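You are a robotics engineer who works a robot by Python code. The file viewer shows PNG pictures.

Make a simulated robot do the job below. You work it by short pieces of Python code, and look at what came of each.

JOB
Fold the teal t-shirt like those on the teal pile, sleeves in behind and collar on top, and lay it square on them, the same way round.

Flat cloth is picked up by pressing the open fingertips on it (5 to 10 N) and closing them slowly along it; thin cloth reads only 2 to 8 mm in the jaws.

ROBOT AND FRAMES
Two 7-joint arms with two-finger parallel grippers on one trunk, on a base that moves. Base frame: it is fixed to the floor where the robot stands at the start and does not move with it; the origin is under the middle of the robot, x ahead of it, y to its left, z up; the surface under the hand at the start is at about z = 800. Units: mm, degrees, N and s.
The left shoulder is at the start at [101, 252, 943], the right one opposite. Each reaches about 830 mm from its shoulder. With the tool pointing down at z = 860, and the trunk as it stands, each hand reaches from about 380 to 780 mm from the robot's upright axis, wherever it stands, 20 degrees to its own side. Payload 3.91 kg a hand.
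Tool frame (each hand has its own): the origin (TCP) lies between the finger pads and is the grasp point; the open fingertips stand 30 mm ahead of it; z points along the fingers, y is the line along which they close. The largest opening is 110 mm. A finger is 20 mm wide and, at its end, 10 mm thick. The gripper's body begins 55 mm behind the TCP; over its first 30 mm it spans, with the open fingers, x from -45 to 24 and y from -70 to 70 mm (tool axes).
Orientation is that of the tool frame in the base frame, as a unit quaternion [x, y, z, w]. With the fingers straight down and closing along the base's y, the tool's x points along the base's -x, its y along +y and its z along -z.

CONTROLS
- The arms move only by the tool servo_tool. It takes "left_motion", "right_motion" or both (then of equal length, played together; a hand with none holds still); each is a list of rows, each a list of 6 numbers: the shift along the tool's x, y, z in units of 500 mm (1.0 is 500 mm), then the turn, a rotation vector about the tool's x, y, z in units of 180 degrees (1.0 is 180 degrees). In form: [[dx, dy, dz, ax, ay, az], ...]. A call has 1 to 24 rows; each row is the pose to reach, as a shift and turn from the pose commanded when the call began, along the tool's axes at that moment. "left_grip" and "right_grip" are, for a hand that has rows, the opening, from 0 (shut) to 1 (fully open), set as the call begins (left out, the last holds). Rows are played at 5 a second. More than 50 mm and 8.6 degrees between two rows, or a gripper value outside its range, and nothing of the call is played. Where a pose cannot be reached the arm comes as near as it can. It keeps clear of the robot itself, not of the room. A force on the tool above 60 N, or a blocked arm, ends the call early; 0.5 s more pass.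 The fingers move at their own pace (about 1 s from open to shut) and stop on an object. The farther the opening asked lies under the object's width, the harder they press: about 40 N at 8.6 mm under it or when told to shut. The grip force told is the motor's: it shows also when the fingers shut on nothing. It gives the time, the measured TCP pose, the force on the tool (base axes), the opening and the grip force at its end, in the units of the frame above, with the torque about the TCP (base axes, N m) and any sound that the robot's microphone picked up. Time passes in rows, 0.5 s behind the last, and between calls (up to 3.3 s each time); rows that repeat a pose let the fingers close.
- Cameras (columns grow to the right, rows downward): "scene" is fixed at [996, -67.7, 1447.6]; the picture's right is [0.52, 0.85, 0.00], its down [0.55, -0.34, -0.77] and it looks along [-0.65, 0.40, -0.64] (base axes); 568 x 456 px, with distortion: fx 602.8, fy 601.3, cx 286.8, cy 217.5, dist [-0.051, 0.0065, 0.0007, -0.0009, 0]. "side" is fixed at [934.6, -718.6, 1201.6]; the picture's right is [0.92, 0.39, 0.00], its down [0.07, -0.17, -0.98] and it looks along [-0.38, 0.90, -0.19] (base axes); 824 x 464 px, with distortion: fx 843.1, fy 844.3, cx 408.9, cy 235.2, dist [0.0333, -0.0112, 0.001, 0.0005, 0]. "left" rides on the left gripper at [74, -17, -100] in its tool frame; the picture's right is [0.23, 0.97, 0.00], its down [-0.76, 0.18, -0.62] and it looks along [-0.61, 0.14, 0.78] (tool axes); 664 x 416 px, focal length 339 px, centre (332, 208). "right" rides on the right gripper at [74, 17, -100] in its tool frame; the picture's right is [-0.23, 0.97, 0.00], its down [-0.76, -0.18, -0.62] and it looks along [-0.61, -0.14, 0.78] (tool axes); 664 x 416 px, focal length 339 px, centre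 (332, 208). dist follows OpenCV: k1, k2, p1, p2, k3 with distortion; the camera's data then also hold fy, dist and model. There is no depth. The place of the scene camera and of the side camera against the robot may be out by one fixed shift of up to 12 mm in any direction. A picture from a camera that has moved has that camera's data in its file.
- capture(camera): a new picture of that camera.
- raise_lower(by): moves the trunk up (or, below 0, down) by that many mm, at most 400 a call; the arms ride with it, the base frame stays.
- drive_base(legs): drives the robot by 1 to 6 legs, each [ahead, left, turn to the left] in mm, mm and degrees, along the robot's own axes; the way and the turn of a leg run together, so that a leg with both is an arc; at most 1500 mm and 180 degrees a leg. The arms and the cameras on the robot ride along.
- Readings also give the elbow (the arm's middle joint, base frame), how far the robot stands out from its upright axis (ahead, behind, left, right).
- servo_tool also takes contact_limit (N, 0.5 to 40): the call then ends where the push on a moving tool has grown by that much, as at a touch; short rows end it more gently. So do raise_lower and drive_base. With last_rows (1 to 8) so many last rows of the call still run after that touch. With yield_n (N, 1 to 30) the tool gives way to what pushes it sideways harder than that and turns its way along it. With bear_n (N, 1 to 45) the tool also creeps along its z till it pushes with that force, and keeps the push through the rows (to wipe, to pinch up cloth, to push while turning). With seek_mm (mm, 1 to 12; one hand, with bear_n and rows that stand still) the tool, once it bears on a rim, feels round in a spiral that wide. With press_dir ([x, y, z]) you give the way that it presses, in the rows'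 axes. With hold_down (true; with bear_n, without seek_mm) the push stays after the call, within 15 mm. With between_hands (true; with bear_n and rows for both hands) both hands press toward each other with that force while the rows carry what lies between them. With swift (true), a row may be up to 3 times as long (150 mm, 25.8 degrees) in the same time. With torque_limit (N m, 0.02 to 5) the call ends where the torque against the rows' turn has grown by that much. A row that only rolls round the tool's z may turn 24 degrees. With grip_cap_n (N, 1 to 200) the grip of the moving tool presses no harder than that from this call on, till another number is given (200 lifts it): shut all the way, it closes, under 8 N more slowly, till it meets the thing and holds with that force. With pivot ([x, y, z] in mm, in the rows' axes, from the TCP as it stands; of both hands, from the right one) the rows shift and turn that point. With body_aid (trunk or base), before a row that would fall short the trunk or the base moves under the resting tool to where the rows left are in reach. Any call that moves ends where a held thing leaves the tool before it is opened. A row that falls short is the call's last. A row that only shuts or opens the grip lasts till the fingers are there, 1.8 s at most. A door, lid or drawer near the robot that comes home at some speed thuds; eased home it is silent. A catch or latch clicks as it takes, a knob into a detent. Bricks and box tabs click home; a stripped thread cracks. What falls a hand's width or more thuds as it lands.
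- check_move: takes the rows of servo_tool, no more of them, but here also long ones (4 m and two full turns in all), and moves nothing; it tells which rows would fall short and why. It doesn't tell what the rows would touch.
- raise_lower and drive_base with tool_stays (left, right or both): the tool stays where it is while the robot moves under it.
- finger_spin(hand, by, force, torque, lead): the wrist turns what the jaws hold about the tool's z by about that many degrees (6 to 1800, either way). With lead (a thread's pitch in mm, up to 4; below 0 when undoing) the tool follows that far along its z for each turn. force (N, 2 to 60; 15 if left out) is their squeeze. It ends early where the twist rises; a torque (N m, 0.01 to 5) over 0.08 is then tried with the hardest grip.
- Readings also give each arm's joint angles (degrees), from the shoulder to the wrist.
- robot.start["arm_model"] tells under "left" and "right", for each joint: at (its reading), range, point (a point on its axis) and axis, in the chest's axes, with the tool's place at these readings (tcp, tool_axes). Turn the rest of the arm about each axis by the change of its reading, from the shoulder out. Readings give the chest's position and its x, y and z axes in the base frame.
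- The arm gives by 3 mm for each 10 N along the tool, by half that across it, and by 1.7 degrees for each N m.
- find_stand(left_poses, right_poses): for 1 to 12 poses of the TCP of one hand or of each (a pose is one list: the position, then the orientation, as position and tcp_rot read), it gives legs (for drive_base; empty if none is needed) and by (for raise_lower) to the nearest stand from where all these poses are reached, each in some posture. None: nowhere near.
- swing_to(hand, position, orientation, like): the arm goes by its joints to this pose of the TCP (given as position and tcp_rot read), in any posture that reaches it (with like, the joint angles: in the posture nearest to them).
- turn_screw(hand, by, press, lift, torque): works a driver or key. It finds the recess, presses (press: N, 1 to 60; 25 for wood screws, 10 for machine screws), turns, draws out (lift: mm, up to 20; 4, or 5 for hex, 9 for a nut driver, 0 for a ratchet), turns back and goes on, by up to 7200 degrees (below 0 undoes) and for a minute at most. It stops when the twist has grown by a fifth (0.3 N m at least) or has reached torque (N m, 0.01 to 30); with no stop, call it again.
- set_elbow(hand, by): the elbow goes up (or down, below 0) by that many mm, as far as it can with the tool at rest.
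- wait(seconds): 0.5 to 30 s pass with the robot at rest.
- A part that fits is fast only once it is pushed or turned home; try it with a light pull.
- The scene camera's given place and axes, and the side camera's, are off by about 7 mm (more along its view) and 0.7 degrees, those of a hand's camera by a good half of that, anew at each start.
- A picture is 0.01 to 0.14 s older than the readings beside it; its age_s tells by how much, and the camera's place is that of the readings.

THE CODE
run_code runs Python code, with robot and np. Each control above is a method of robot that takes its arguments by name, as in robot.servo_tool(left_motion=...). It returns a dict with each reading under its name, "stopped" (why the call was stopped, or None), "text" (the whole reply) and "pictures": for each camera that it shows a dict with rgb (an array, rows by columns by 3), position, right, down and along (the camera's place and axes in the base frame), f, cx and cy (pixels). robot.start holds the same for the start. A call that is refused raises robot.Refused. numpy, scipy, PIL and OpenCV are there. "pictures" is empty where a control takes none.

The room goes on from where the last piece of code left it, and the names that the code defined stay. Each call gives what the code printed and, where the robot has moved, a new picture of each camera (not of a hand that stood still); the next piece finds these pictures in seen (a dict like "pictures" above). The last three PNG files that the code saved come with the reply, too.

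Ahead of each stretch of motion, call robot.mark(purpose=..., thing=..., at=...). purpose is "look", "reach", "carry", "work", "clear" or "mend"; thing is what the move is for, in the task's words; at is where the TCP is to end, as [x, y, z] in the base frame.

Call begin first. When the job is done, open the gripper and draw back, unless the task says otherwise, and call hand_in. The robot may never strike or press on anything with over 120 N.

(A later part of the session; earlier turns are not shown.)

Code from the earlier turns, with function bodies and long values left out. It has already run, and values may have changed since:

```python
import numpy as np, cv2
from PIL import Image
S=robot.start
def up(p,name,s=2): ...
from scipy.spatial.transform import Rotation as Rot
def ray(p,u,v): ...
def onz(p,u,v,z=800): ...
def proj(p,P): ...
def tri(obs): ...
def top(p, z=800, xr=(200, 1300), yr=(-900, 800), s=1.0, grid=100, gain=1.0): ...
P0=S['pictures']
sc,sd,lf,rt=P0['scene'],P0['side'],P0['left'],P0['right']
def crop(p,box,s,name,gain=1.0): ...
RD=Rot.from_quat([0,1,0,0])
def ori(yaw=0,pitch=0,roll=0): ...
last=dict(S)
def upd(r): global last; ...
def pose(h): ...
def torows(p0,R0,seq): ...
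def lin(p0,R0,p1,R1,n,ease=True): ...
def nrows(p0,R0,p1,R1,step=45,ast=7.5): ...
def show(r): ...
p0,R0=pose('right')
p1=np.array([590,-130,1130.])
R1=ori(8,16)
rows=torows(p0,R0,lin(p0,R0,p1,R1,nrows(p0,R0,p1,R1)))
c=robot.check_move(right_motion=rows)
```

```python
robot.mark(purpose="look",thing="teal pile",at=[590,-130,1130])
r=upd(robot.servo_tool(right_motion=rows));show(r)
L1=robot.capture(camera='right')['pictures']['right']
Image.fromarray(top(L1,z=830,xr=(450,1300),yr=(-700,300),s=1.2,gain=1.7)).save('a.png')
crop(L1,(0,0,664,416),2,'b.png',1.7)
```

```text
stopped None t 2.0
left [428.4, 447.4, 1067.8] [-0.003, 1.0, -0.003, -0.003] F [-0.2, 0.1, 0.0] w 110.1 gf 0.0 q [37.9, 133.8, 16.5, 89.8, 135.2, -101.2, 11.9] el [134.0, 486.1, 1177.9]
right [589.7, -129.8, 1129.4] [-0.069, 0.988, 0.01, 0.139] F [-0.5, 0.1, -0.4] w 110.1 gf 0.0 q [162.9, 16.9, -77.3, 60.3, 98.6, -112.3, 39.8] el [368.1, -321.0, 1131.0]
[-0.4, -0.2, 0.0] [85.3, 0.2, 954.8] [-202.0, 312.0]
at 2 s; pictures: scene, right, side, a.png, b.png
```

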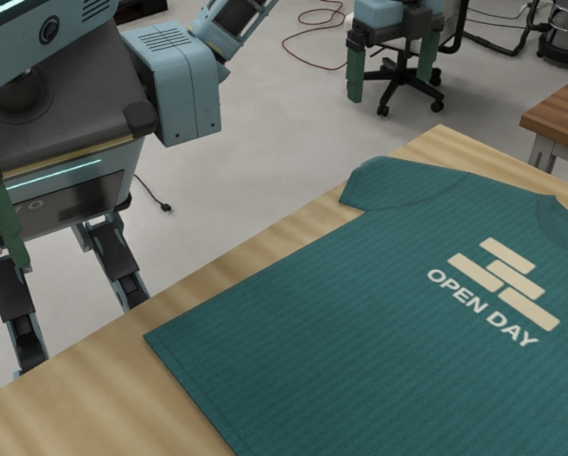

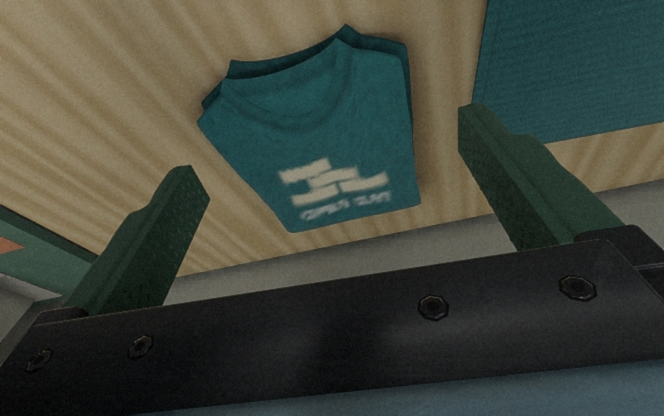

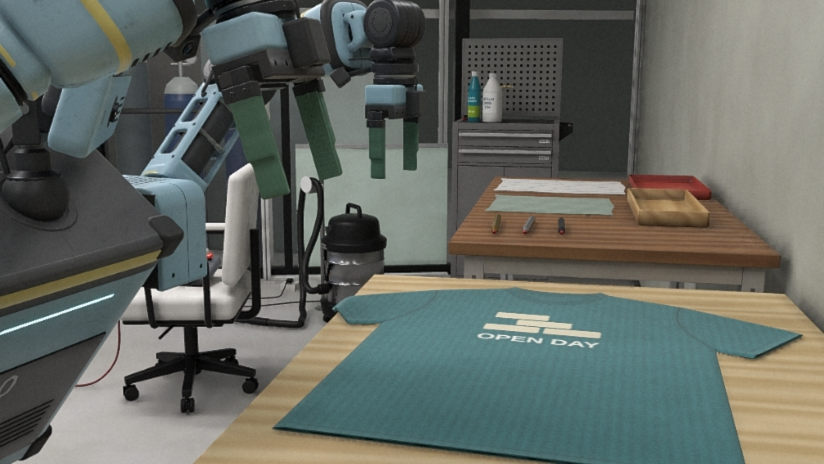

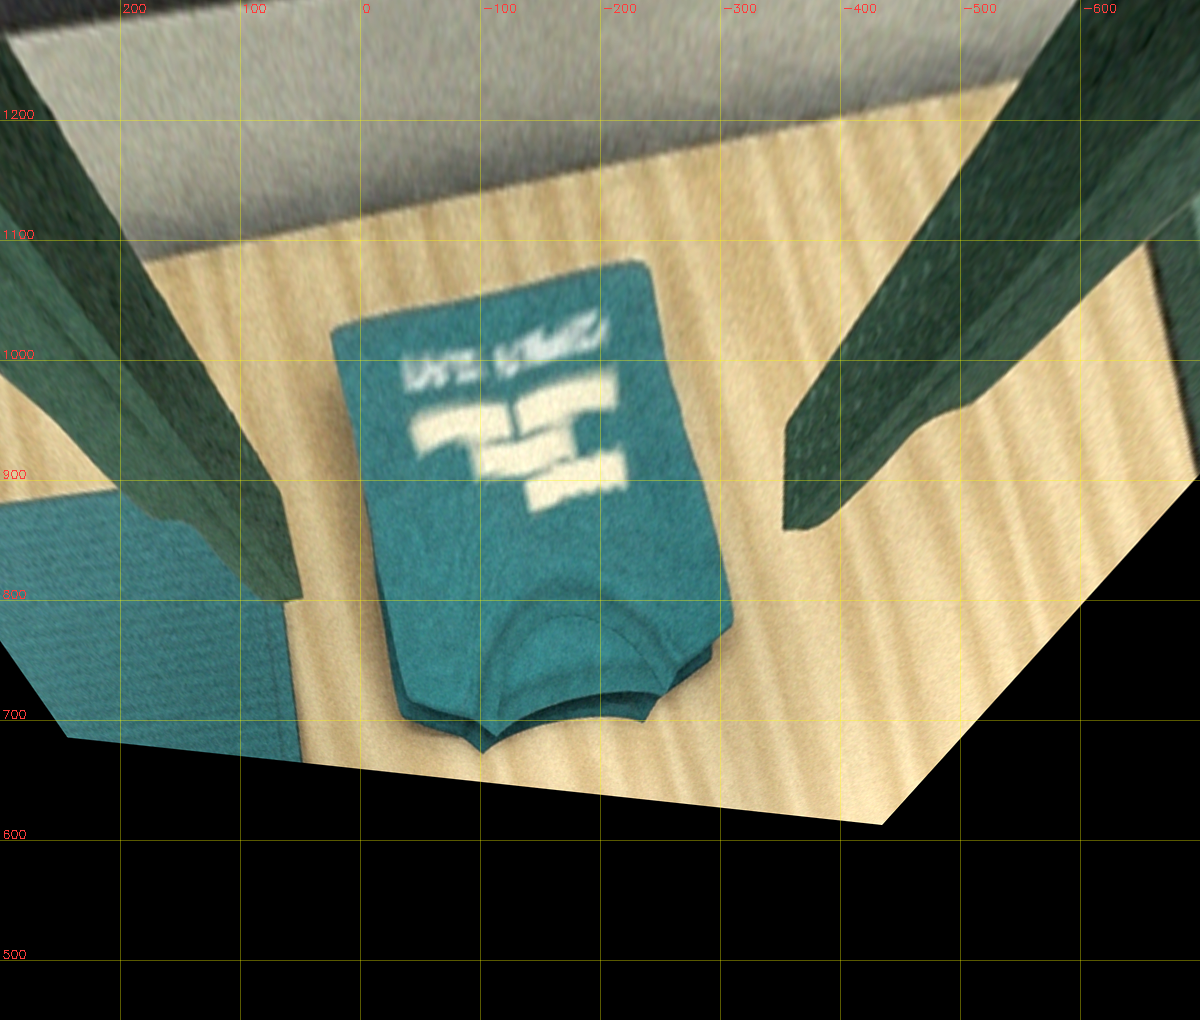

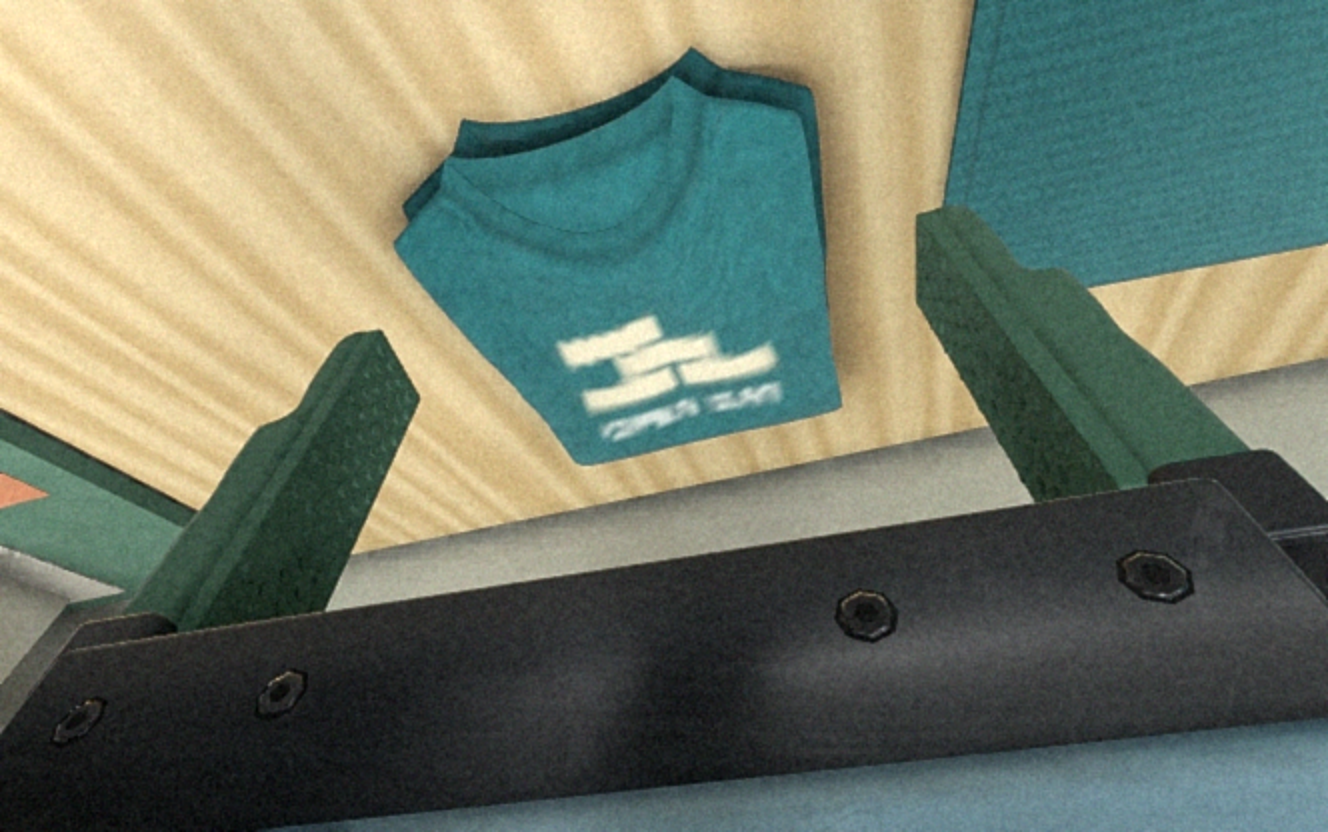

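```python
def c0(x,y): return (170+(x+.5)/6-.5,200+(y+.5)/6-.5)
def c1(x,y): return ((x+.5)/2-.5,(y+.5)/2-.5)
pairs={'top collar L':(c0(703,270),c1(675,75)),'top collar R':(c0(237,452),c1(452,154)),'low collar L':(c0(752,193),c1(692,46)),'low collar R':(c0(277,356),c1(462,119)),'top sh L':(c0(1015,323),c1(800,112)),'low sh L':(c0(1058,260),c1(812,88)),'low sh R':(c0(163,530),c1(403,207))}
for k,(a,b) in pairs.items():
    X,e=tri([(rt,*a),(L1,*b)]);print(k,X.round(1),e)
for z in (825,835,845):
    pts={k:onz(L1,*c1(*v),z) for k,v in dict(colL=(675,75),colR=(452,154),shL=(800,112),shR=(393,244),fL=(841,408),fR=(577,466)).items()}
    print(z,{k:v[:2].round(0) for k,v in pts.items()})
    print(' widths',np.linalg.norm(pts['shL']-pts['shR']),np.linalg.norm(pts['fL']-pts['fR']),'collar',np.linalg.norm(pts['colL']-pts['colR']),'len',np.linalg.norm((pts['colL']+pts['colR'])/2-(pts['fL']+pts['fR'])/2))
for uv in [(355,553),(985,427),(1327,358)]: print('far edge',onz(L1,*c1(*uv)))
for uv in [(975,0),(945,205),(1090,287),(1327,243)]: print('shirt',onz(L1,*c1(*uv),804))
# shirt features
print('scene',{k:onz(sc,*v,804)[:2].round(0) for k,v in dict(hem=(143.5,336),arm=(365.5,212),slv=(338.5,202),sh=(470,172.5),nk0=(542,194.5),nk=(554.5,195)).items()})
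print('left',{k:onz(lf,*v,804)[:2].round(0) for k,v in dict(arm=(340,1),sh=(552,70),nk0=(540,170),nk=(544,180)).items()})
print('side',{k:onz(sd,*v,804)[:2].round(0) for k,v in dict(hem=(273,427),arm=(380,323.5),slv=(348,323),sh=(437,290.5),nk=(516,287.5),nkF=(602,293),shF=(680,307.5),tipF=(802,335),slvF=(754,357),armF=(717,352)).items()})
```

```text
top collar L [ 688. -111.  829.] [array([-0.4, -0.3]), array([0.4, 0.6])]
top collar R [ 714.2 -245.5  839.3] [array([-0.3, -0.2]), array([0.4, 0.4])]
low collar L [683.7 -99.2 808.1] [array([-0.5, -0.4]), array([0.6, 0.8])]
low collar R [ 710.6 -241.4  809.4] [array([-0.5, -0.3]), array([0.6, 0.6])]
top sh L [715.7 -39.2 835.7] [array([-0.9, -0.9]), array([1.1, 1.4])]
low sh L [713.5 -28.1 817.1] [array([-1.5, -1.4]), array([1.6, 2.2])]
low sh R [ 759.3 -295.9  820.7] [array([-0.3, -0.1]), array([0.4, 0.3])]
825 {'colL': array([ 689., -111.]), 'colR': array([ 722., -251.]), 'shL': array([720., -38.]), 'shR': array([ 784., -313.]), 'fL': array([1032.,   27.]), 'fR': array([1091., -242.])}
 widths 281.78130800122966 275.476209425964 collar 143.03994893159535 len 362.9605442787383
835 {'colL': array([ 684., -112.]), 'colR': array([ 716., -247.]), 'shL': array([714., -40.]), 'shR': array([ 776., -308.]), 'fL': array([1018.,   23.]), 'fR': array([1075., -239.])}
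 widths 274.36991115743086 268.2306489465857 collar 139.27771986974378 len 353.4139755181194
845 {'colL': array([ 679., -112.]), 'colR': array([ 710., -244.]), 'shL': array([708., -43.]), 'shR': array([ 769., -303.]), 'fL': array([1004.,   19.]), 'fR': array([1059., -236.])}
 widths 266.9585143136321 260.98508846720733 collar 135.5154908078923 len 343.8674067575002
far edge [1291.20532955 -577.00214045  800.        ]
far edge [1131.43620032  203.85683526  800.        ]
far edge [1064.32249072  526.02457041  800.        ]
shirt [677.2849434   60.51074185 804.        ]
shirt [818.22728184  79.46079875 804.        ]
shirt [920.68202782 227.35189937 804.        ]
shirt [897.54831557 407.44081252 804.        ]
scene {'hem': array([454.,  39.]), 'arm': array([401., 454.]), 'slv': array([355., 431.]), 'sh': array([410., 688.]), 'nk0': array([525., 749.]), 'nk': array([538., 767.])}
left {'arm': array([396., 445.]), 'sh': array([404., 674.]), 'nk0': array([513., 734.]), 'nk': array([525., 748.])}
side {'hem': array([440.,  56.]), 'arm': array([384., 468.]), 'slv': array([335., 451.]), 'sh': array([393., 699.]), 'nk': array([522., 778.]), 'nkF': array([678., 800.]), 'shF': array([818., 756.]), 'tipF': array([1004.,  669.]), 'slvF': array([939., 530.]), 'armF': array([890., 532.])}
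at 2 s; pictures: none, as the robot has not moved
```

```python
import time
def oriT(head,yaw,tilt):  # robot heading, hand yaw, tilt of the fingers forward about the lateral axis
    return Rot.from_euler('z',head,degrees=True)*Rot.from_euler('y',-tilt,degrees=True)*Rot.from_euler('z',yaw,degrees=True)*RD
def chk(h,seq):
    p0,R0=pose(h)
    try: return robot.check_move(**{h+'_motion':torows(p0,R0,seq)})['text'].split('\nat ')[0]
    except Exception as e: return 'ERR '+str(e)
for h,sg in(('left',1),('right',-1)):
  for yw in(-90,90):
    yaw=yw*sg
    seq=[((600,sg*320,950),oriT(0,yaw,0)),((620,sg*320,830),oriT(0,yaw,0)),((600,sg*320,1050),oriT(0,yaw,20)),((520,sg*320,1250),oriT(0,yaw,50)),((430,sg*320,1345),oriT(0,yaw,60)),((450,sg*320,1150),oriT(0,yaw,30)),((560,sg*320,950),oriT(0,yaw,0)),((700,sg*320,845),oriT(0,yaw,0)),((730,sg*320,845),oriT(0,yaw,0))]
    print(h,yaw,chk(h,seq))
pic=robot.capture(camera='scene')['pictures']['scene'];pic2=robot.capture(camera='side')['pictures']['side']
crop(pic,(0,0,250,250),4,'a.png',1.5);crop(pic2,(0,0,300,300),3,'b.png',1.5)
```

```text
left -90 left hand would fall short: row 8, 9 (row 8: joint 2 at its end (1 is at the shoulder); short by 25.0 mm and 0.0 degrees; another posture of the arm reaches the last pose; with body_aid the robot looks for a place from which the rows are in reach)
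left 90 left hand would fall short: row 8, 9 (row 8: joint 2 at its end (1 is at the shoulder); short by 25.0 mm and 0.0 degrees; another posture of the arm reaches the last pose; with body_aid the robot looks for a place from which the rows are in reach)
right 90 right hand would fall short: row 5, 6 (row 5: joint 1, 6 at its end (1 is at the shoulder); short by 78.0 mm and 6.0 degrees; another posture of the arm reaches the last pose; with body_aid the robot looks for a place from which the rows are in reach)
right -90 right hand would fall short: row 5, 6 (row 5: joint 1, 6 at its end (1 is at the shoulder); short by 78.0 mm and 6.0 degrees; another posture of the arm reaches the last pose; with body_aid the robot looks for a place from which the rows are in reach)
at 2 s; pictures: scene, side, a.png, b.png
```

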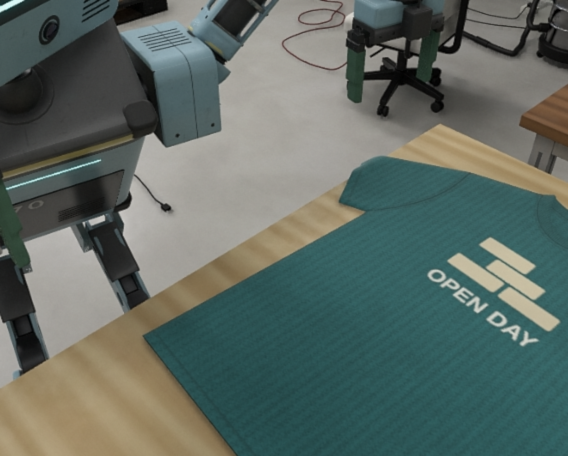

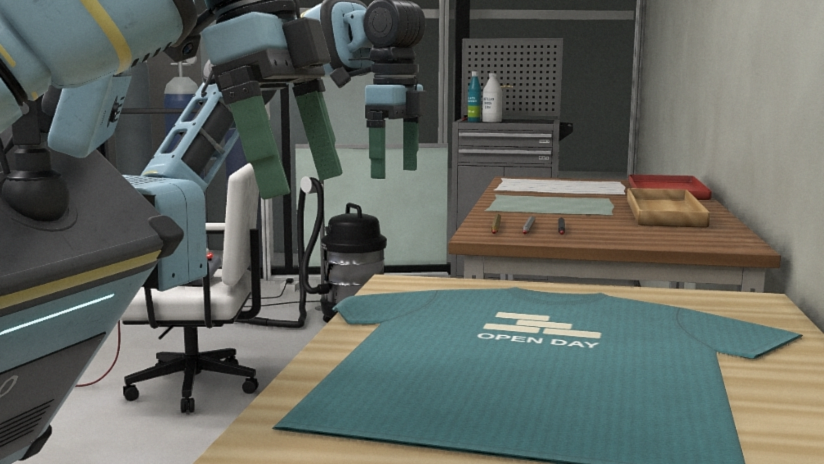

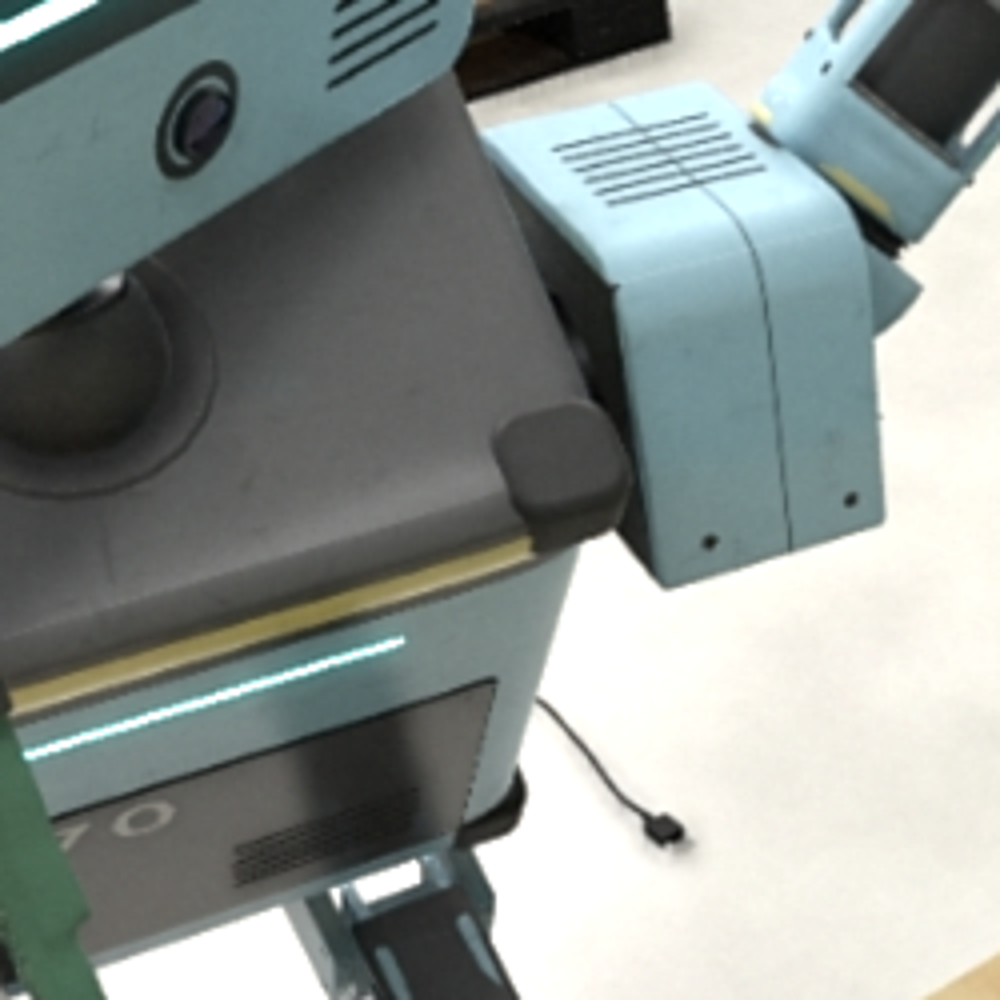

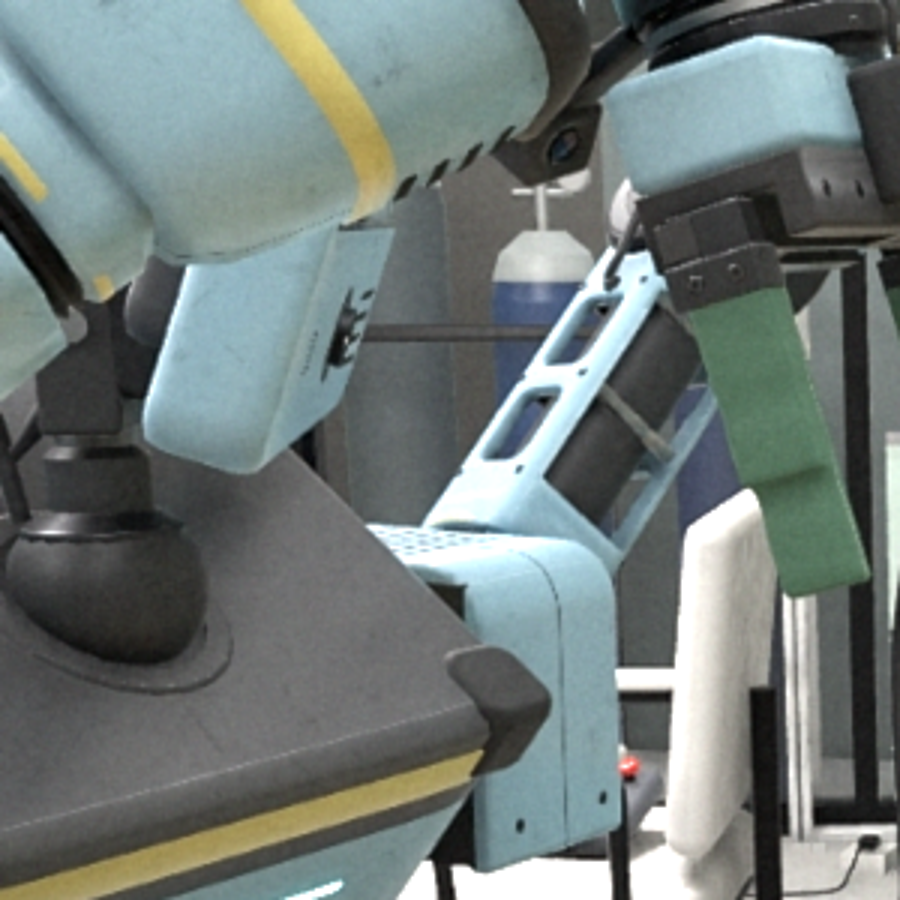

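```python
from scipy.optimize import least_squares
AM=S['arm_model']
def _rot(a,t):
    K=np.array([[0,-a[2],a[1]],[a[2],0,-a[0]],[-a[1],a[0],0]]);return np.eye(3)+np.sin(t)*K+(1-np.cos(t))*K@K
AMn={h:dict(at=np.array(AM[h]['at']),rg=np.array(AM[h]['range']),pt=np.array(AM[h]['point']),ax=np.array([np.array(a)/np.linalg.norm(a) for a in AM[h]['axis']]),tcp=np.array(AM[h]['tcp']),Rt=Rot.from_matrix(np.array(AM[h]['tool_axes']).T).as_matrix()) for h in AM}
def fkc(h,q):
    m=AMn[h];R=np.eye(3);t=np.zeros(3);pts=[];axs=[]
    for i in range(7):
        pts.append(R@m['pt'][i]+t);axs.append(R@m['ax'][i])
        Ri=_rot(m['ax'][i],np.radians(q[i]-m['at'][i]));ti=m['pt'][i]-Ri@m['pt'][i]
        t=R@ti+t;R=R@Ri
    return R@m['tcp']+t,R@m['Rt'],np.array(pts),np.array(axs)
def chest(r=None):
    r=r or last;return np.array(r['chest position'],float),np.array(r['chest axes'],float).T
def fk(h,q,ch=None):
    c,C=ch or chest();p,R,pts,axs=fkc(h,q);return C@p+c,C@R,pts@C.T+c,axs@C.T
for h in('left','right'):
    p,R,pts,_=fk(h,last[h+'_joint angles']);print(h,p.round(1),Rot.from_matrix(R).as_quat().round(3),pts.round(0).tolist())
print(chest())
def ik(h,p,R,q0,ch=None,w=0.02,margin=4):
    m=AMn[h];Rm=R.as_matrix();q0=np.clip(q0,m['rg'][:,0]+margin+.1,m['rg'][:,1]-margin-.1)
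    def f(q):
        pp,RR,_,_=fk(h,q,ch);return np.r_[pp-p,Rot.from_matrix(RR@Rm.T).as_rotvec()*300,w*(q-q0)]
    s=least_squares(f,q0,bounds=(m['rg'][:,0]+margin,m['rg'][:,1]-margin),max_nfev=60)
    return s.x,np.linalg.norm(s.fun[:6])
def sols(h,p,R,n=40,ch=None):
    m=AMn[h];rng=np.random.default_rng(0);out=[]
    for i in range(n):
        q,e=ik(h,np.array(p,float),R,rng.uniform(m['rg'][:,0],m['rg'][:,1]),ch,w=0.002)
        if e<1: out.append(q)
    return sorted(out,key=lambda q:q[0])
for nm,p,R in(('pinch',(620,320,830),oriT(0,-90,0)),('top',(430,320,1345),oriT(0,-90,60)),('end',(720,320,845),oriT(0,-90,0))):
    print(nm)
    for q in sols('left',p,R,30): print('  ',q.round(0),fk('left',q)[2][3].round(0))
```

```text
left [ 428.6  447.3 1067.6] [-0.004  1.    -0.003 -0.002] [[101.0, 182.0, 942.0], [101.0, 252.0, 942.0], [102.0, 324.0, 1011.0], [134.0, 487.0, 1178.0], [229.0, 489.0, 1218.0], [429.0, 449.0, 1258.0], [429.0, 448.0, 1203.0]]
right [ 589.8 -129.8 1129.4] [-0.069  0.988  0.01   0.139] [[101.0, -182.0, 942.0], [101.0, -252.0, 942.0], [180.0, -281.0, 996.0], [368.0, -320.0, 1131.0], [435.0, -276.0, 1195.0], [538.0, -137.0, 1312.0], [553.0, -135.0, 1259.0]]
(array([8.530e+01, 2.000e-01, 9.548e+02]), array([[ 7.785e-01,  0.000e+00,  6.276e-01],
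       [ 0.000e+00,  1.000e+00,  1.000e-04],
       [-6.276e-01, -1.000e-04,  7.785e-01]]))
pinch
   [-42. 134.  89.  80.  96. -96. -55.] [352. 469. 983.]
   [-32. 136.  72.  80. -76.  89. 123.] [ 347.  464. 1020.]
   [-26. 137.  62.  80. -70.  84. 122.] [ 345.  458. 1043.]
   [-20. 140.  52.  80. -64.  79. 120.] [ 342.  447. 1066.]
   [-19. 141.  50.  80. -62.  78. 119.] [ 342.  444. 1071.]
   [-16. 143.  44.  80. -58.  75. 117.] [ 341.  436. 1084.]
   [ 120.   42.  -61.   80.   79. -111.  -56.] [364. 457. 915.]
   [ 120.   42.  -61.   80.   79. -111.  -56.] [364. 457. 915.]
   [ 120.   42.  -61.   80. -101.  111.  124.] [364. 457. 915.]
   [ 120.   42.  -61.   80. -101.  111.  124.] [364. 457. 915.]
   [ 155.   42. -119.   80.  111.  -83.  -58.] [ 344.  457. 1045.]
   [ 165.   36. -138.   80.  -56.   74.  117.] [ 341.  432. 1090.]
   [165. -19. 139.  80.  47.  68.  53.] [ 372.  162. 1115.]
   [165. -19. 139.  80.  47.  68.  53.] [ 372.  162. 1115.]
   [ 165.  -19.  139.   80. -133.  -68. -127.] [ 372.  162. 1115.]
   [ 166.   35. -140.   80.  -55.   73.  116.] [ 341.  428. 1095.]
   [ 166.  -18.  140.   80. -135.  -67. -126.] [ 371.  166. 1118.]
top
   [  13.  135.  101.   80.   91. -105.  -55.] [ 205.  467. 1176.]
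   [  17.  134.   95.   80.   94. -102.  -55.] [ 192.  469. 1180.]
   [  19.  134.   92.   80.   95. -101.  -55.] [ 186.  469. 1182.]
   [ 25. 135.  83.  80. -80.  97. 125.] [ 166.  469. 1188.]
   [ 26. 135.  82.  80. -79.  96. 124.] [ 163.  468. 1189.]
   [ 31. 135.  74.  80. -75.  92. 124.] [ 146.  466. 1195.]
   [ 32. 136.  71.  80. 107. -91. -57.] [ 140.  464. 1198.]
   [ 35. 137.  66.  80. -70.  88. 122.] [ 129.  461. 1202.]
   [ 45. 142.  48.  80. -59.  79. 118.] [  90.  442. 1217.]
   [ 46. 142.  47.  80. -58.  79. 118.] [  88.  440. 1218.]
   [ 47. 143.  44.  80. -56.  78. 117.] [  82.  436. 1221.]
   [ 47. 143.  44.  80. -56.  78. 117.] [  82.  436. 1221.]
end
   [ 125.   17.  -42.   34.   47. -111.  -83.] [425. 332. 944.]
   [ 125.   17.  -42.   34. -133.  111.   97.] [425. 332. 944.]
   [ 128.   19.  -53.   34. -122.  108.   99.] [423. 340. 953.]
   [ 128.   20.  -55.   34.   60. -108.  -81.] [423. 342. 955.]
   [129.  -8.  57.  34. 118. 107.  68.] [434. 233. 957.]
   [ 140.  -10.  101.   34. -104.  -95. -114.] [ 428.  225. 1004.]
   [144.  -9. 113.  34.  65.  91.  68.] [ 426.  228. 1016.]
   [148.  -6. 133.  34.  46.  86.  71.] [ 422.  240. 1034.]
   [ 150.   17. -138.   34.  -44.   86.   96.] [ 412.  332. 1036.]
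   [ 150.   -4.  143.   34. -144.  -84. -107.] [ 420.  249. 1042.]
   [ 150.   16. -143.   34.  -40.   85.   95.] [ 411.  328. 1039.]
at 2 s; pictures: none, as the robot has not moved
```

```python
print(last['stands out'])
ims=[robot.capture(camera='scene')['pictures']['scene']['rgb'].astype(float) for i in range(4)]
pic=dict(pic);pic['rgb']=np.mean(ims,0).astype(np.uint8)
crop(pic,(0,190,200,400),5,'a.png',1.7)
crop(sc,(0,190,200,400),5,'b.png',1.7)
Image.fromarray(top(sc,z=800,xr=(150,500),yr=(-200,200),s=3,gain=1.7,grid=50)).save('c.png')
print('head',tri([(pic,50,30),(pic2,115,112)]))
print('shoulder housing',tri([(pic,221,131),(pic2,207,277)]),tri([(pic,167,147),(pic2,162,290)]))
```

```text
[620.0, 320.0, 560.0, 400.0]
head (array([ 241.27320804,   55.95906099, 1155.21694833]), [array([-0.3, -0.4]), array([0.4, 0.5])])
shoulder housing (array([176.54724526, 302.1860162 , 896.81279726]), [array([-0.8, -1.3]), array([1.2, 1.3])]) (array([175.65709445, 201.91751129, 899.67630312]), [array([-1.4, -2.1]), array([2.1, 2.2])])
at 2 s; pictures: a.png, b.png, c.png
```

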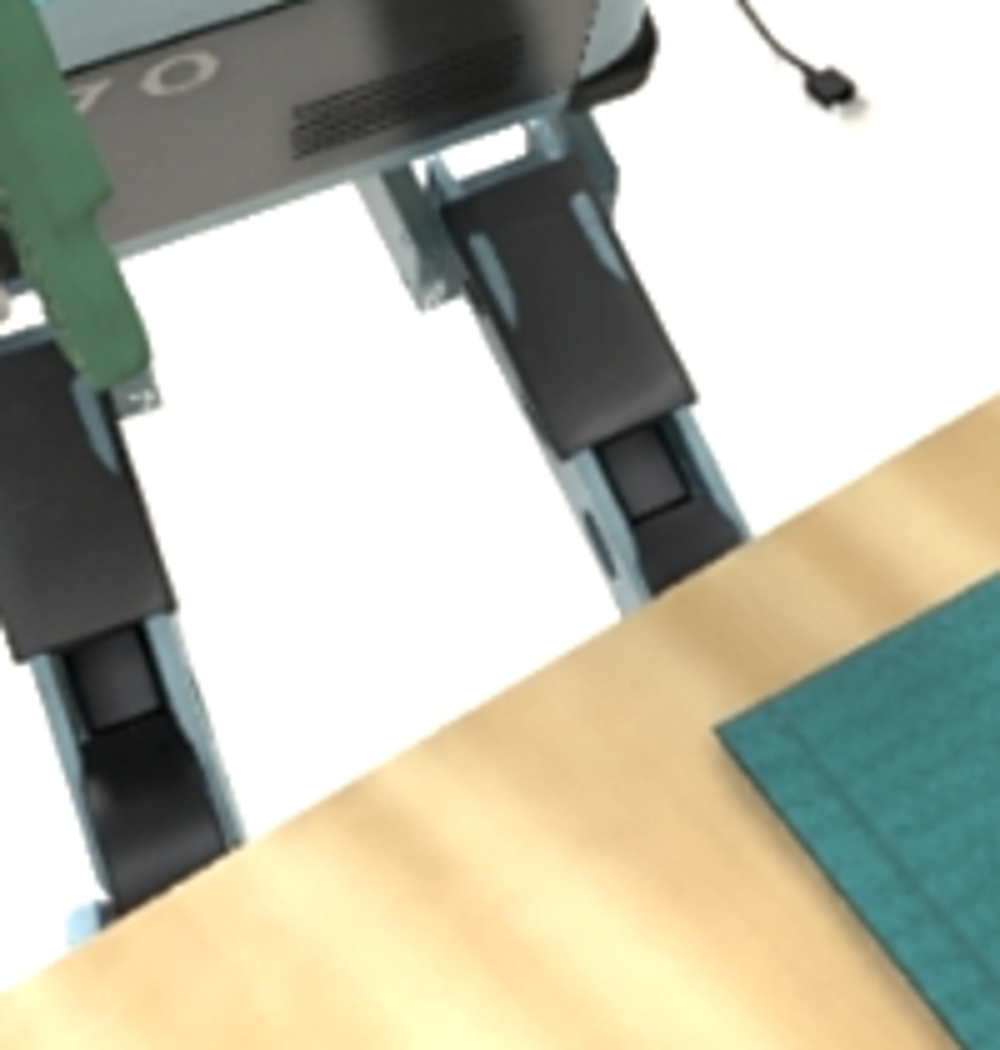

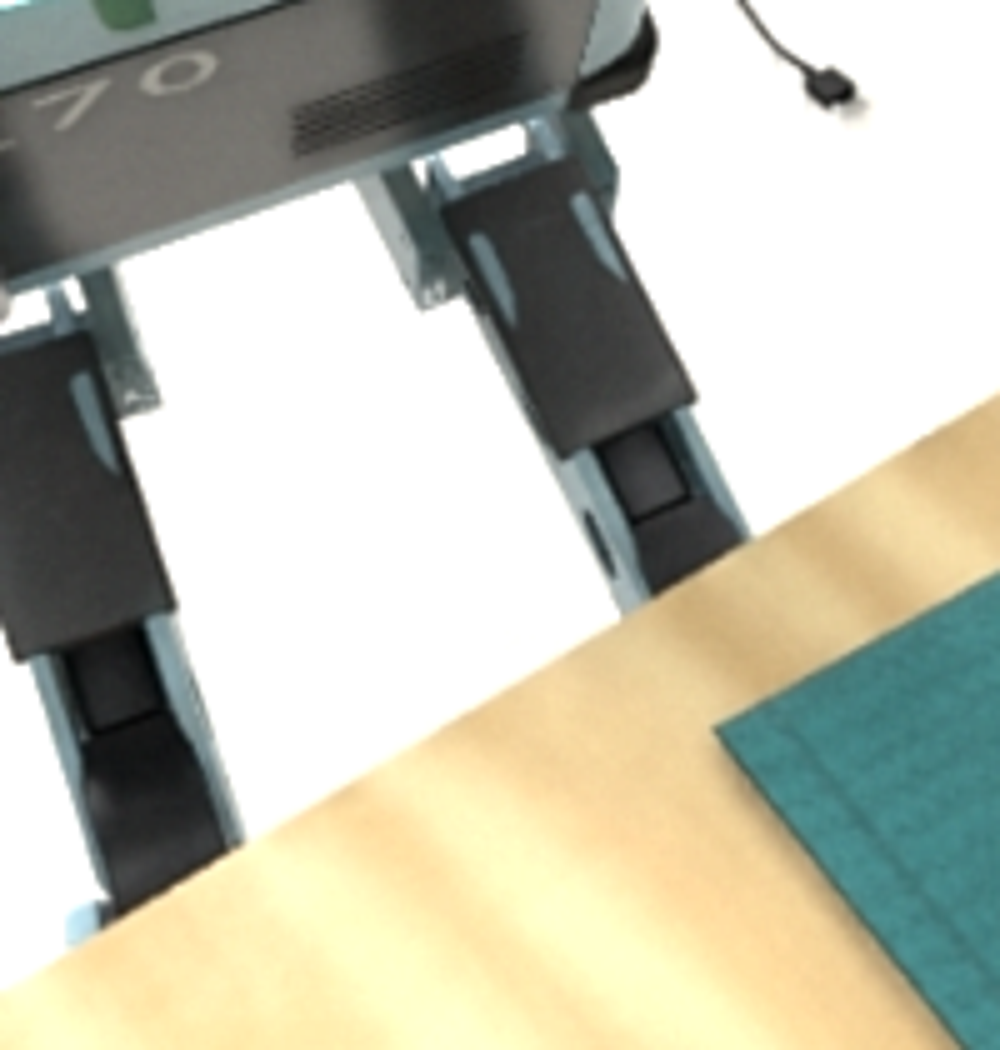

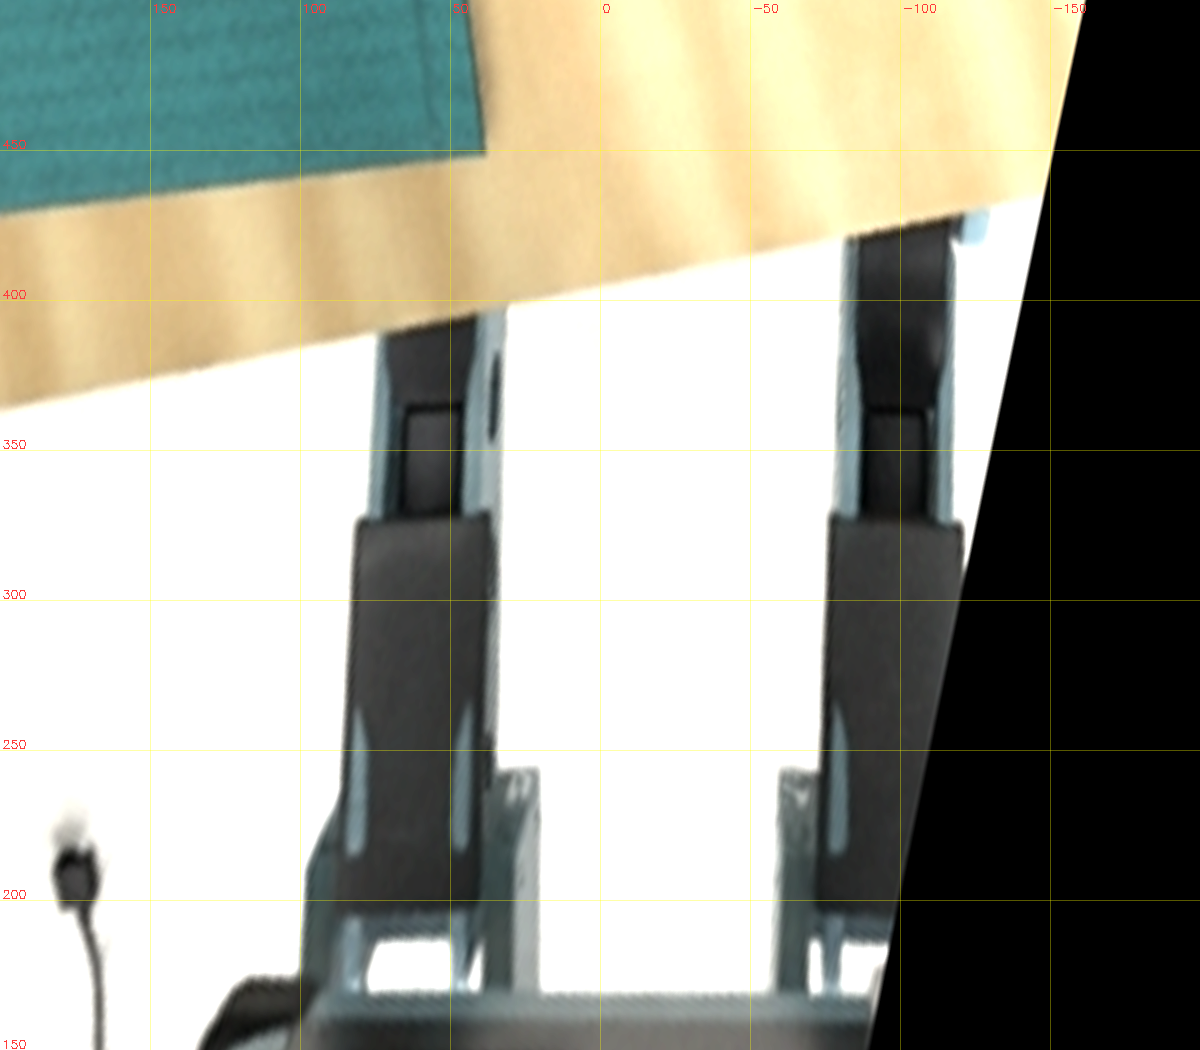

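```python
for h,sg in(('left',1),('right',-1)):
  yaw=-90*sg
  for xt,zt,tl in((400,1340,75),(450,1340,90),(500,1340,90),(500,1340,75),(550,1340,80),(450,1340,110),(400,1200,60),(400,1150,40)):
    seq=[((600,sg*320,950),oriT(0,yaw,0)),((620,sg*320,830),oriT(0,yaw,0)),((600,sg*320,1000),oriT(0,yaw,tl*.3)),(((600+xt)/2,sg*320,zt-130),oriT(0,yaw,tl*.75)),((xt,sg*320,zt),oriT(0,yaw,tl)),((xt,sg*320,zt-150),oriT(0,yaw,tl*.7)),((560,sg*320,950),oriT(0,yaw,tl*.2)),((670,sg*320,855),oriT(0,yaw,0)),((700,sg*320,855),oriT(0,yaw,0))]
    print(h,xt,zt,tl,chk(h,seq)[:130])
```

```text
left 400 1340 75 left hand would fall short: row 9 (row 9: joint 2 at its end (1 is at the shoulder); short by 18.0 mm and 0.0 degrees; another pos
left 450 1340 90 left hand would fall short: row 9 (row 9: joint 2 at its end (1 is at the shoulder); short by 18.0 mm and 0.0 degrees; another pos
left 500 1340 90 left hand would fall short: row 9 (row 9: joint 2 at its end (1 is at the shoulder); short by 18.0 mm and 0.0 degrees; another pos
left 500 1340 75 left hand would fall short: row 9 (row 9: joint 2 at its end (1 is at the shoulder); short by 18.0 mm and 0.0 degrees; another pos
left 550 1340 80 left hand would fall short: row 9 (row 9: joint 2 at its end (1 is at the shoulder); short by 18.0 mm and 0.0 degrees; another pos
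left 450 1340 110 left hand would fall short: row 9 (row 9: joint 2 at its end (1 is at the shoulder); short by 18.0 mm and 0.0 degrees; another pos
left 400 1200 60 left hand would fall short: row 9 (row 9: joint 2 at its end (1 is at the shoulder); short by 18.0 mm and 0.0 degrees; another pos
left 400 1150 40 left hand would fall short: row 9 (row 9: joint 2 at its end (1 is at the shoulder); short by 18.0 mm and 0.0 degrees; another pos
right 400 1340 75 right hand would fall short: row 5, 6 (row 5: joint 1, 6 at its end (1 is at the shoulder); short by 8.0 mm and 1.0 degrees; anoth
right 450 1340 90 every row is in reach
right 500 1340 90 every row is in reach
right 500 1340 75 every row is in reach
right 550 1340 80 every row is in reach
right 450 1340 110 every row is in reach
right 400 1200 60 every row is in reach
right 400 1150 40 every row is in reach
at 2 s; pictures: scene, side
```

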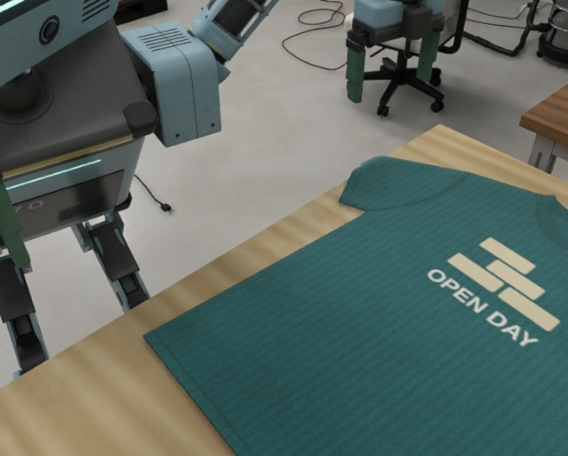

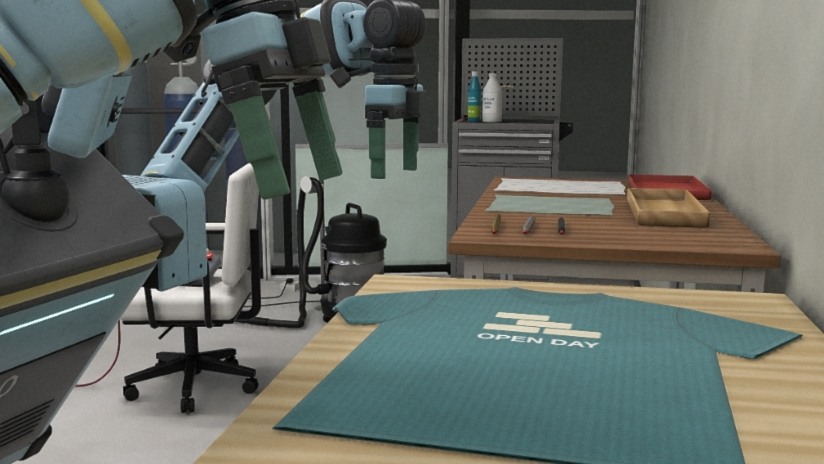

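```python
h='right';sg=-1;yaw=90;Y=-312
for xe,te in((430,25),(390,20),(350,10),(320,0),(350,30)):
    seq=[((690,Y,950),oriT(0,yaw,0)),((700,Y,830),oriT(0,yaw,0)),((720,Y,950),oriT(0,yaw,20)),((760,Y,1120),oriT(0,yaw,55)),((780,Y,1320),oriT(0,yaw,90)),((650,Y,1180),oriT(0,yaw,65)),((530,Y,1030),oriT(0,yaw,40)),((xe+40,Y,900),oriT(0,yaw,te)),((xe,Y,850),oriT(0,yaw,te))]
    print(xe,te,chk(h,seq)[:200])
qA=np.array(last['left_joint angles'])
for q in sols('left',(690,312,930),oriT(0,-90,0),40):
    if q[0]>90:
        pp=np.array([fk('left',qA+(q-qA)*t)[0] for t in np.linspace(0,1,21)])
        d=pp[-1]-pp[0];d/=np.linalg.norm(d);dev=np.linalg.norm(np.cross(pp-pp[0],d),axis=1).max()
        print(q.round(0),'dev',round(dev),'zmin',round(pp[:,2].min()),'ymax',round(pp[:,1].max()),'elbow',fk('left',q)[2][3].round(0))
```

```text
430 25 every row is in reach
390 20 right hand would fall short: row 9 (row 9: joint 4 at its end (1 is at the shoulder); short by 10.0 mm and 0.0 degrees; the last pose is in reach with the trunk moved by -50.0 mm; with body_aid the ro
350 10 right hand would fall short: row 9 (row 9: joint 4 at its end (1 is at the shoulder); short by 14.0 mm and 0.0 degrees; the last pose is in reach with the trunk moved by -50.0 mm; with body_aid the ro
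320 0 right hand would fall short: row 9 (row 9: joint 4 at its end (1 is at the shoulder); short by 10.0 mm and 0.0 degrees; the last pose is in reach with the trunk moved by -50.0 mm; with body_aid the ro
350 30 right hand would fall short: row 8, 9 (row 8: joint 4 at its end (1 is at the shoulder); short by 24.0 mm and 1.0 degrees; the last pose is in reach with the trunk moved by -150.0 mm; with body_aid th
[140. -14.  73.  42.  97. 111.  61.] dev 467 zmin 840 ymax 952 elbow [ 423.  200. 1014.]
[140. -14.  73.  42.  97. 111.  61.] dev 467 zmin 840 ymax 952 elbow [ 423.  200. 1014.]
[ 141.   25.  -76.   42.   83. -111.  -73.] dev 275 zmin 801 ymax 631 elbow [ 406.  369. 1013.]
[ 141.   25.  -76.   42.   83. -111.  -73.] dev 275 zmin 801 ymax 631 elbow [ 406.  369. 1013.]
[ 141.   25.  -76.   42.   83. -111.  -73.] dev 275 zmin 801 ymax 631 elbow [ 406.  369. 1013.]
[ 141.   25.  -76.   42.   83. -111.  -73.] dev 275 zmin 801 ymax 631 elbow [ 406.  369. 1013.]
[141.  25. -76.  43. -97. 111. 107.] dev 382 zmin 900 ymax 816 elbow [ 406.  369. 1013.]
[141.  25. -76.  43. -97. 111. 107.] dev 382 zmin 900 ymax 816 elbow [ 406.  369. 1013.]
[ 149.  -14.  101.   43. -108. -101. -118.] dev 443 zmin 773 ymax 872 elbow [ 411.  197. 1053.]
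[155. -13. 116.  42.  59.  96.  65.] dev 521 zmin 770 ymax 988 elbow [ 404.  205. 1074.]
[156. -12. 121.  42.  54.  94.  66.] dev 529 zmin 760 ymax 990 elbow [ 402.  208. 1080.]
[ 159.   21. -132.   43.  -50.   93.  102.] dev 411 zmin 875 ymax 806 elbow [ 386.  351. 1086.]
[ 161.   19. -141.   42.  -42.   91.   99.] dev 416 zmin 859 ymax 799 elbow [ 384.  343. 1095.]
[ 162.   -7.  143.   43. -146.  -88. -108.] dev 515 zmin 697 ymax 927 elbow [ 393.  231. 1103.]
at 2 s; pictures: scene, side
```

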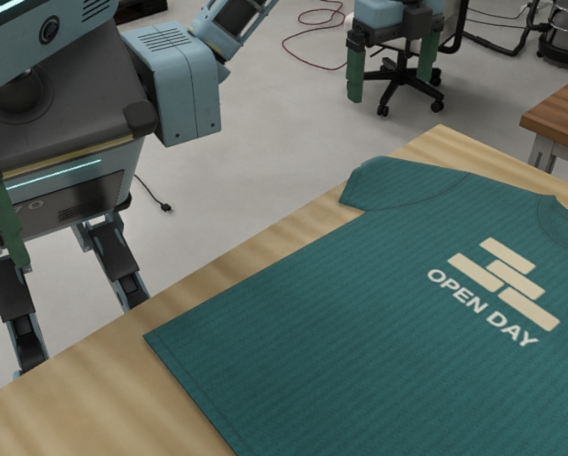

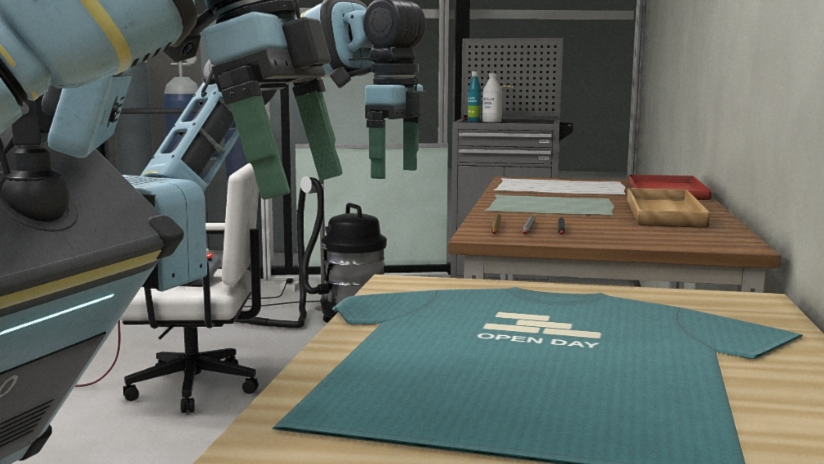

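```python
def leg_to(x,y,hd):
    x0,y0,h0=last['robot x, y, heading'];th=np.radians(hd-h0);c,s=np.cos(np.radians(h0)),np.sin(np.radians(h0))
    d=np.array([c*(x-x0)+s*(y-y0),-s*(x-x0)+c*(y-y0)])
    if abs(th)>1e-3:
        M=np.array([[np.sin(th),np.cos(th)-1],[1-np.cos(th),np.sin(th)]])/th;d=np.linalg.solve(M,d)
    return [float(d[0]),float(d[1]),float(hd-h0)]
HS=7.7
es=np.array([np.cos(np.radians(HS)),np.sin(np.radians(HS)),0]);et=np.array([-es[1],es[0],0])
HT=11.8
ea=np.array([np.cos(np.radians(HT)),np.sin(np.radians(HT)),0]);eb=np.array([-ea[1],ea[0],0])
def ST(s,t,z): return es*s+et*t+np.array([0,0,z])
def DB(d,b,z): return ea*(d+395)+eb*b+np.array([0,0,z])
def db(p): return np.array([ea@p-395,eb@p,p[2]])
goal=ST(145,305,0)
robot.mark(purpose="reach",thing="teal t-shirt, far fold line",at=list(ST(836,618,990)))
lg=leg_to(goal[0],goal[1],HS);print(lg,goal)
r=upd(robot.drive_base(legs=[lg]));show(r);print(r['text'][-400:])
```

```text
[124.70000810154517, 314.45693864765855, 7.7] [102.82677741 321.6778728    0.        ]
stopped None t 5.5
left [468.6, 831.0, 1068.2] [-0.071, 0.997, -0.004, -0.002] F [-0.1, 0.1, 0.4] w 110.1 gf 0.0 q [37.9, 133.8, 16.5, 89.8, 135.2, -101.3, 11.9] el [171.0, 829.9, 1178.0]
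right [706.6, 280.6, 1129.7] [-0.135, 0.981, 0.019, 0.138] F [-0.4, -0.1, -0.2] w 110.1 gf 0.0 q [162.9, 16.9, -77.3, 60.2, 98.6, -112.4, 39.8] el [512.2, 62.1, 1131.0]
[107.5, 333.7, 8.1] [188.9, 341.4, 954.8] [-202.0, 313.0]
ght_width: 110.1
right_grasp_force: 0.0
right_joint angles: [162.9, 16.9, -77.3, 60.2, 98.6, -112.4, 39.8]
right_elbow: [512.2, 62.1, 1131.0]
trunk travel left (down, up): [-202.0, 313.0]
robot x, y, heading: [107.5, 333.7, 8.1]
stands out: [620.0, 320.0, 560.0, 400.0]
chest position: [188.9, 341.4, 954.8]
chest axes: [[0.7713, 0.1053, -0.6276], [-0.1351, 0.9908, 0.0003], [0.6219, 0.0846, 0.7785]]
at 6 s; pictures: scene, right, left, side
```

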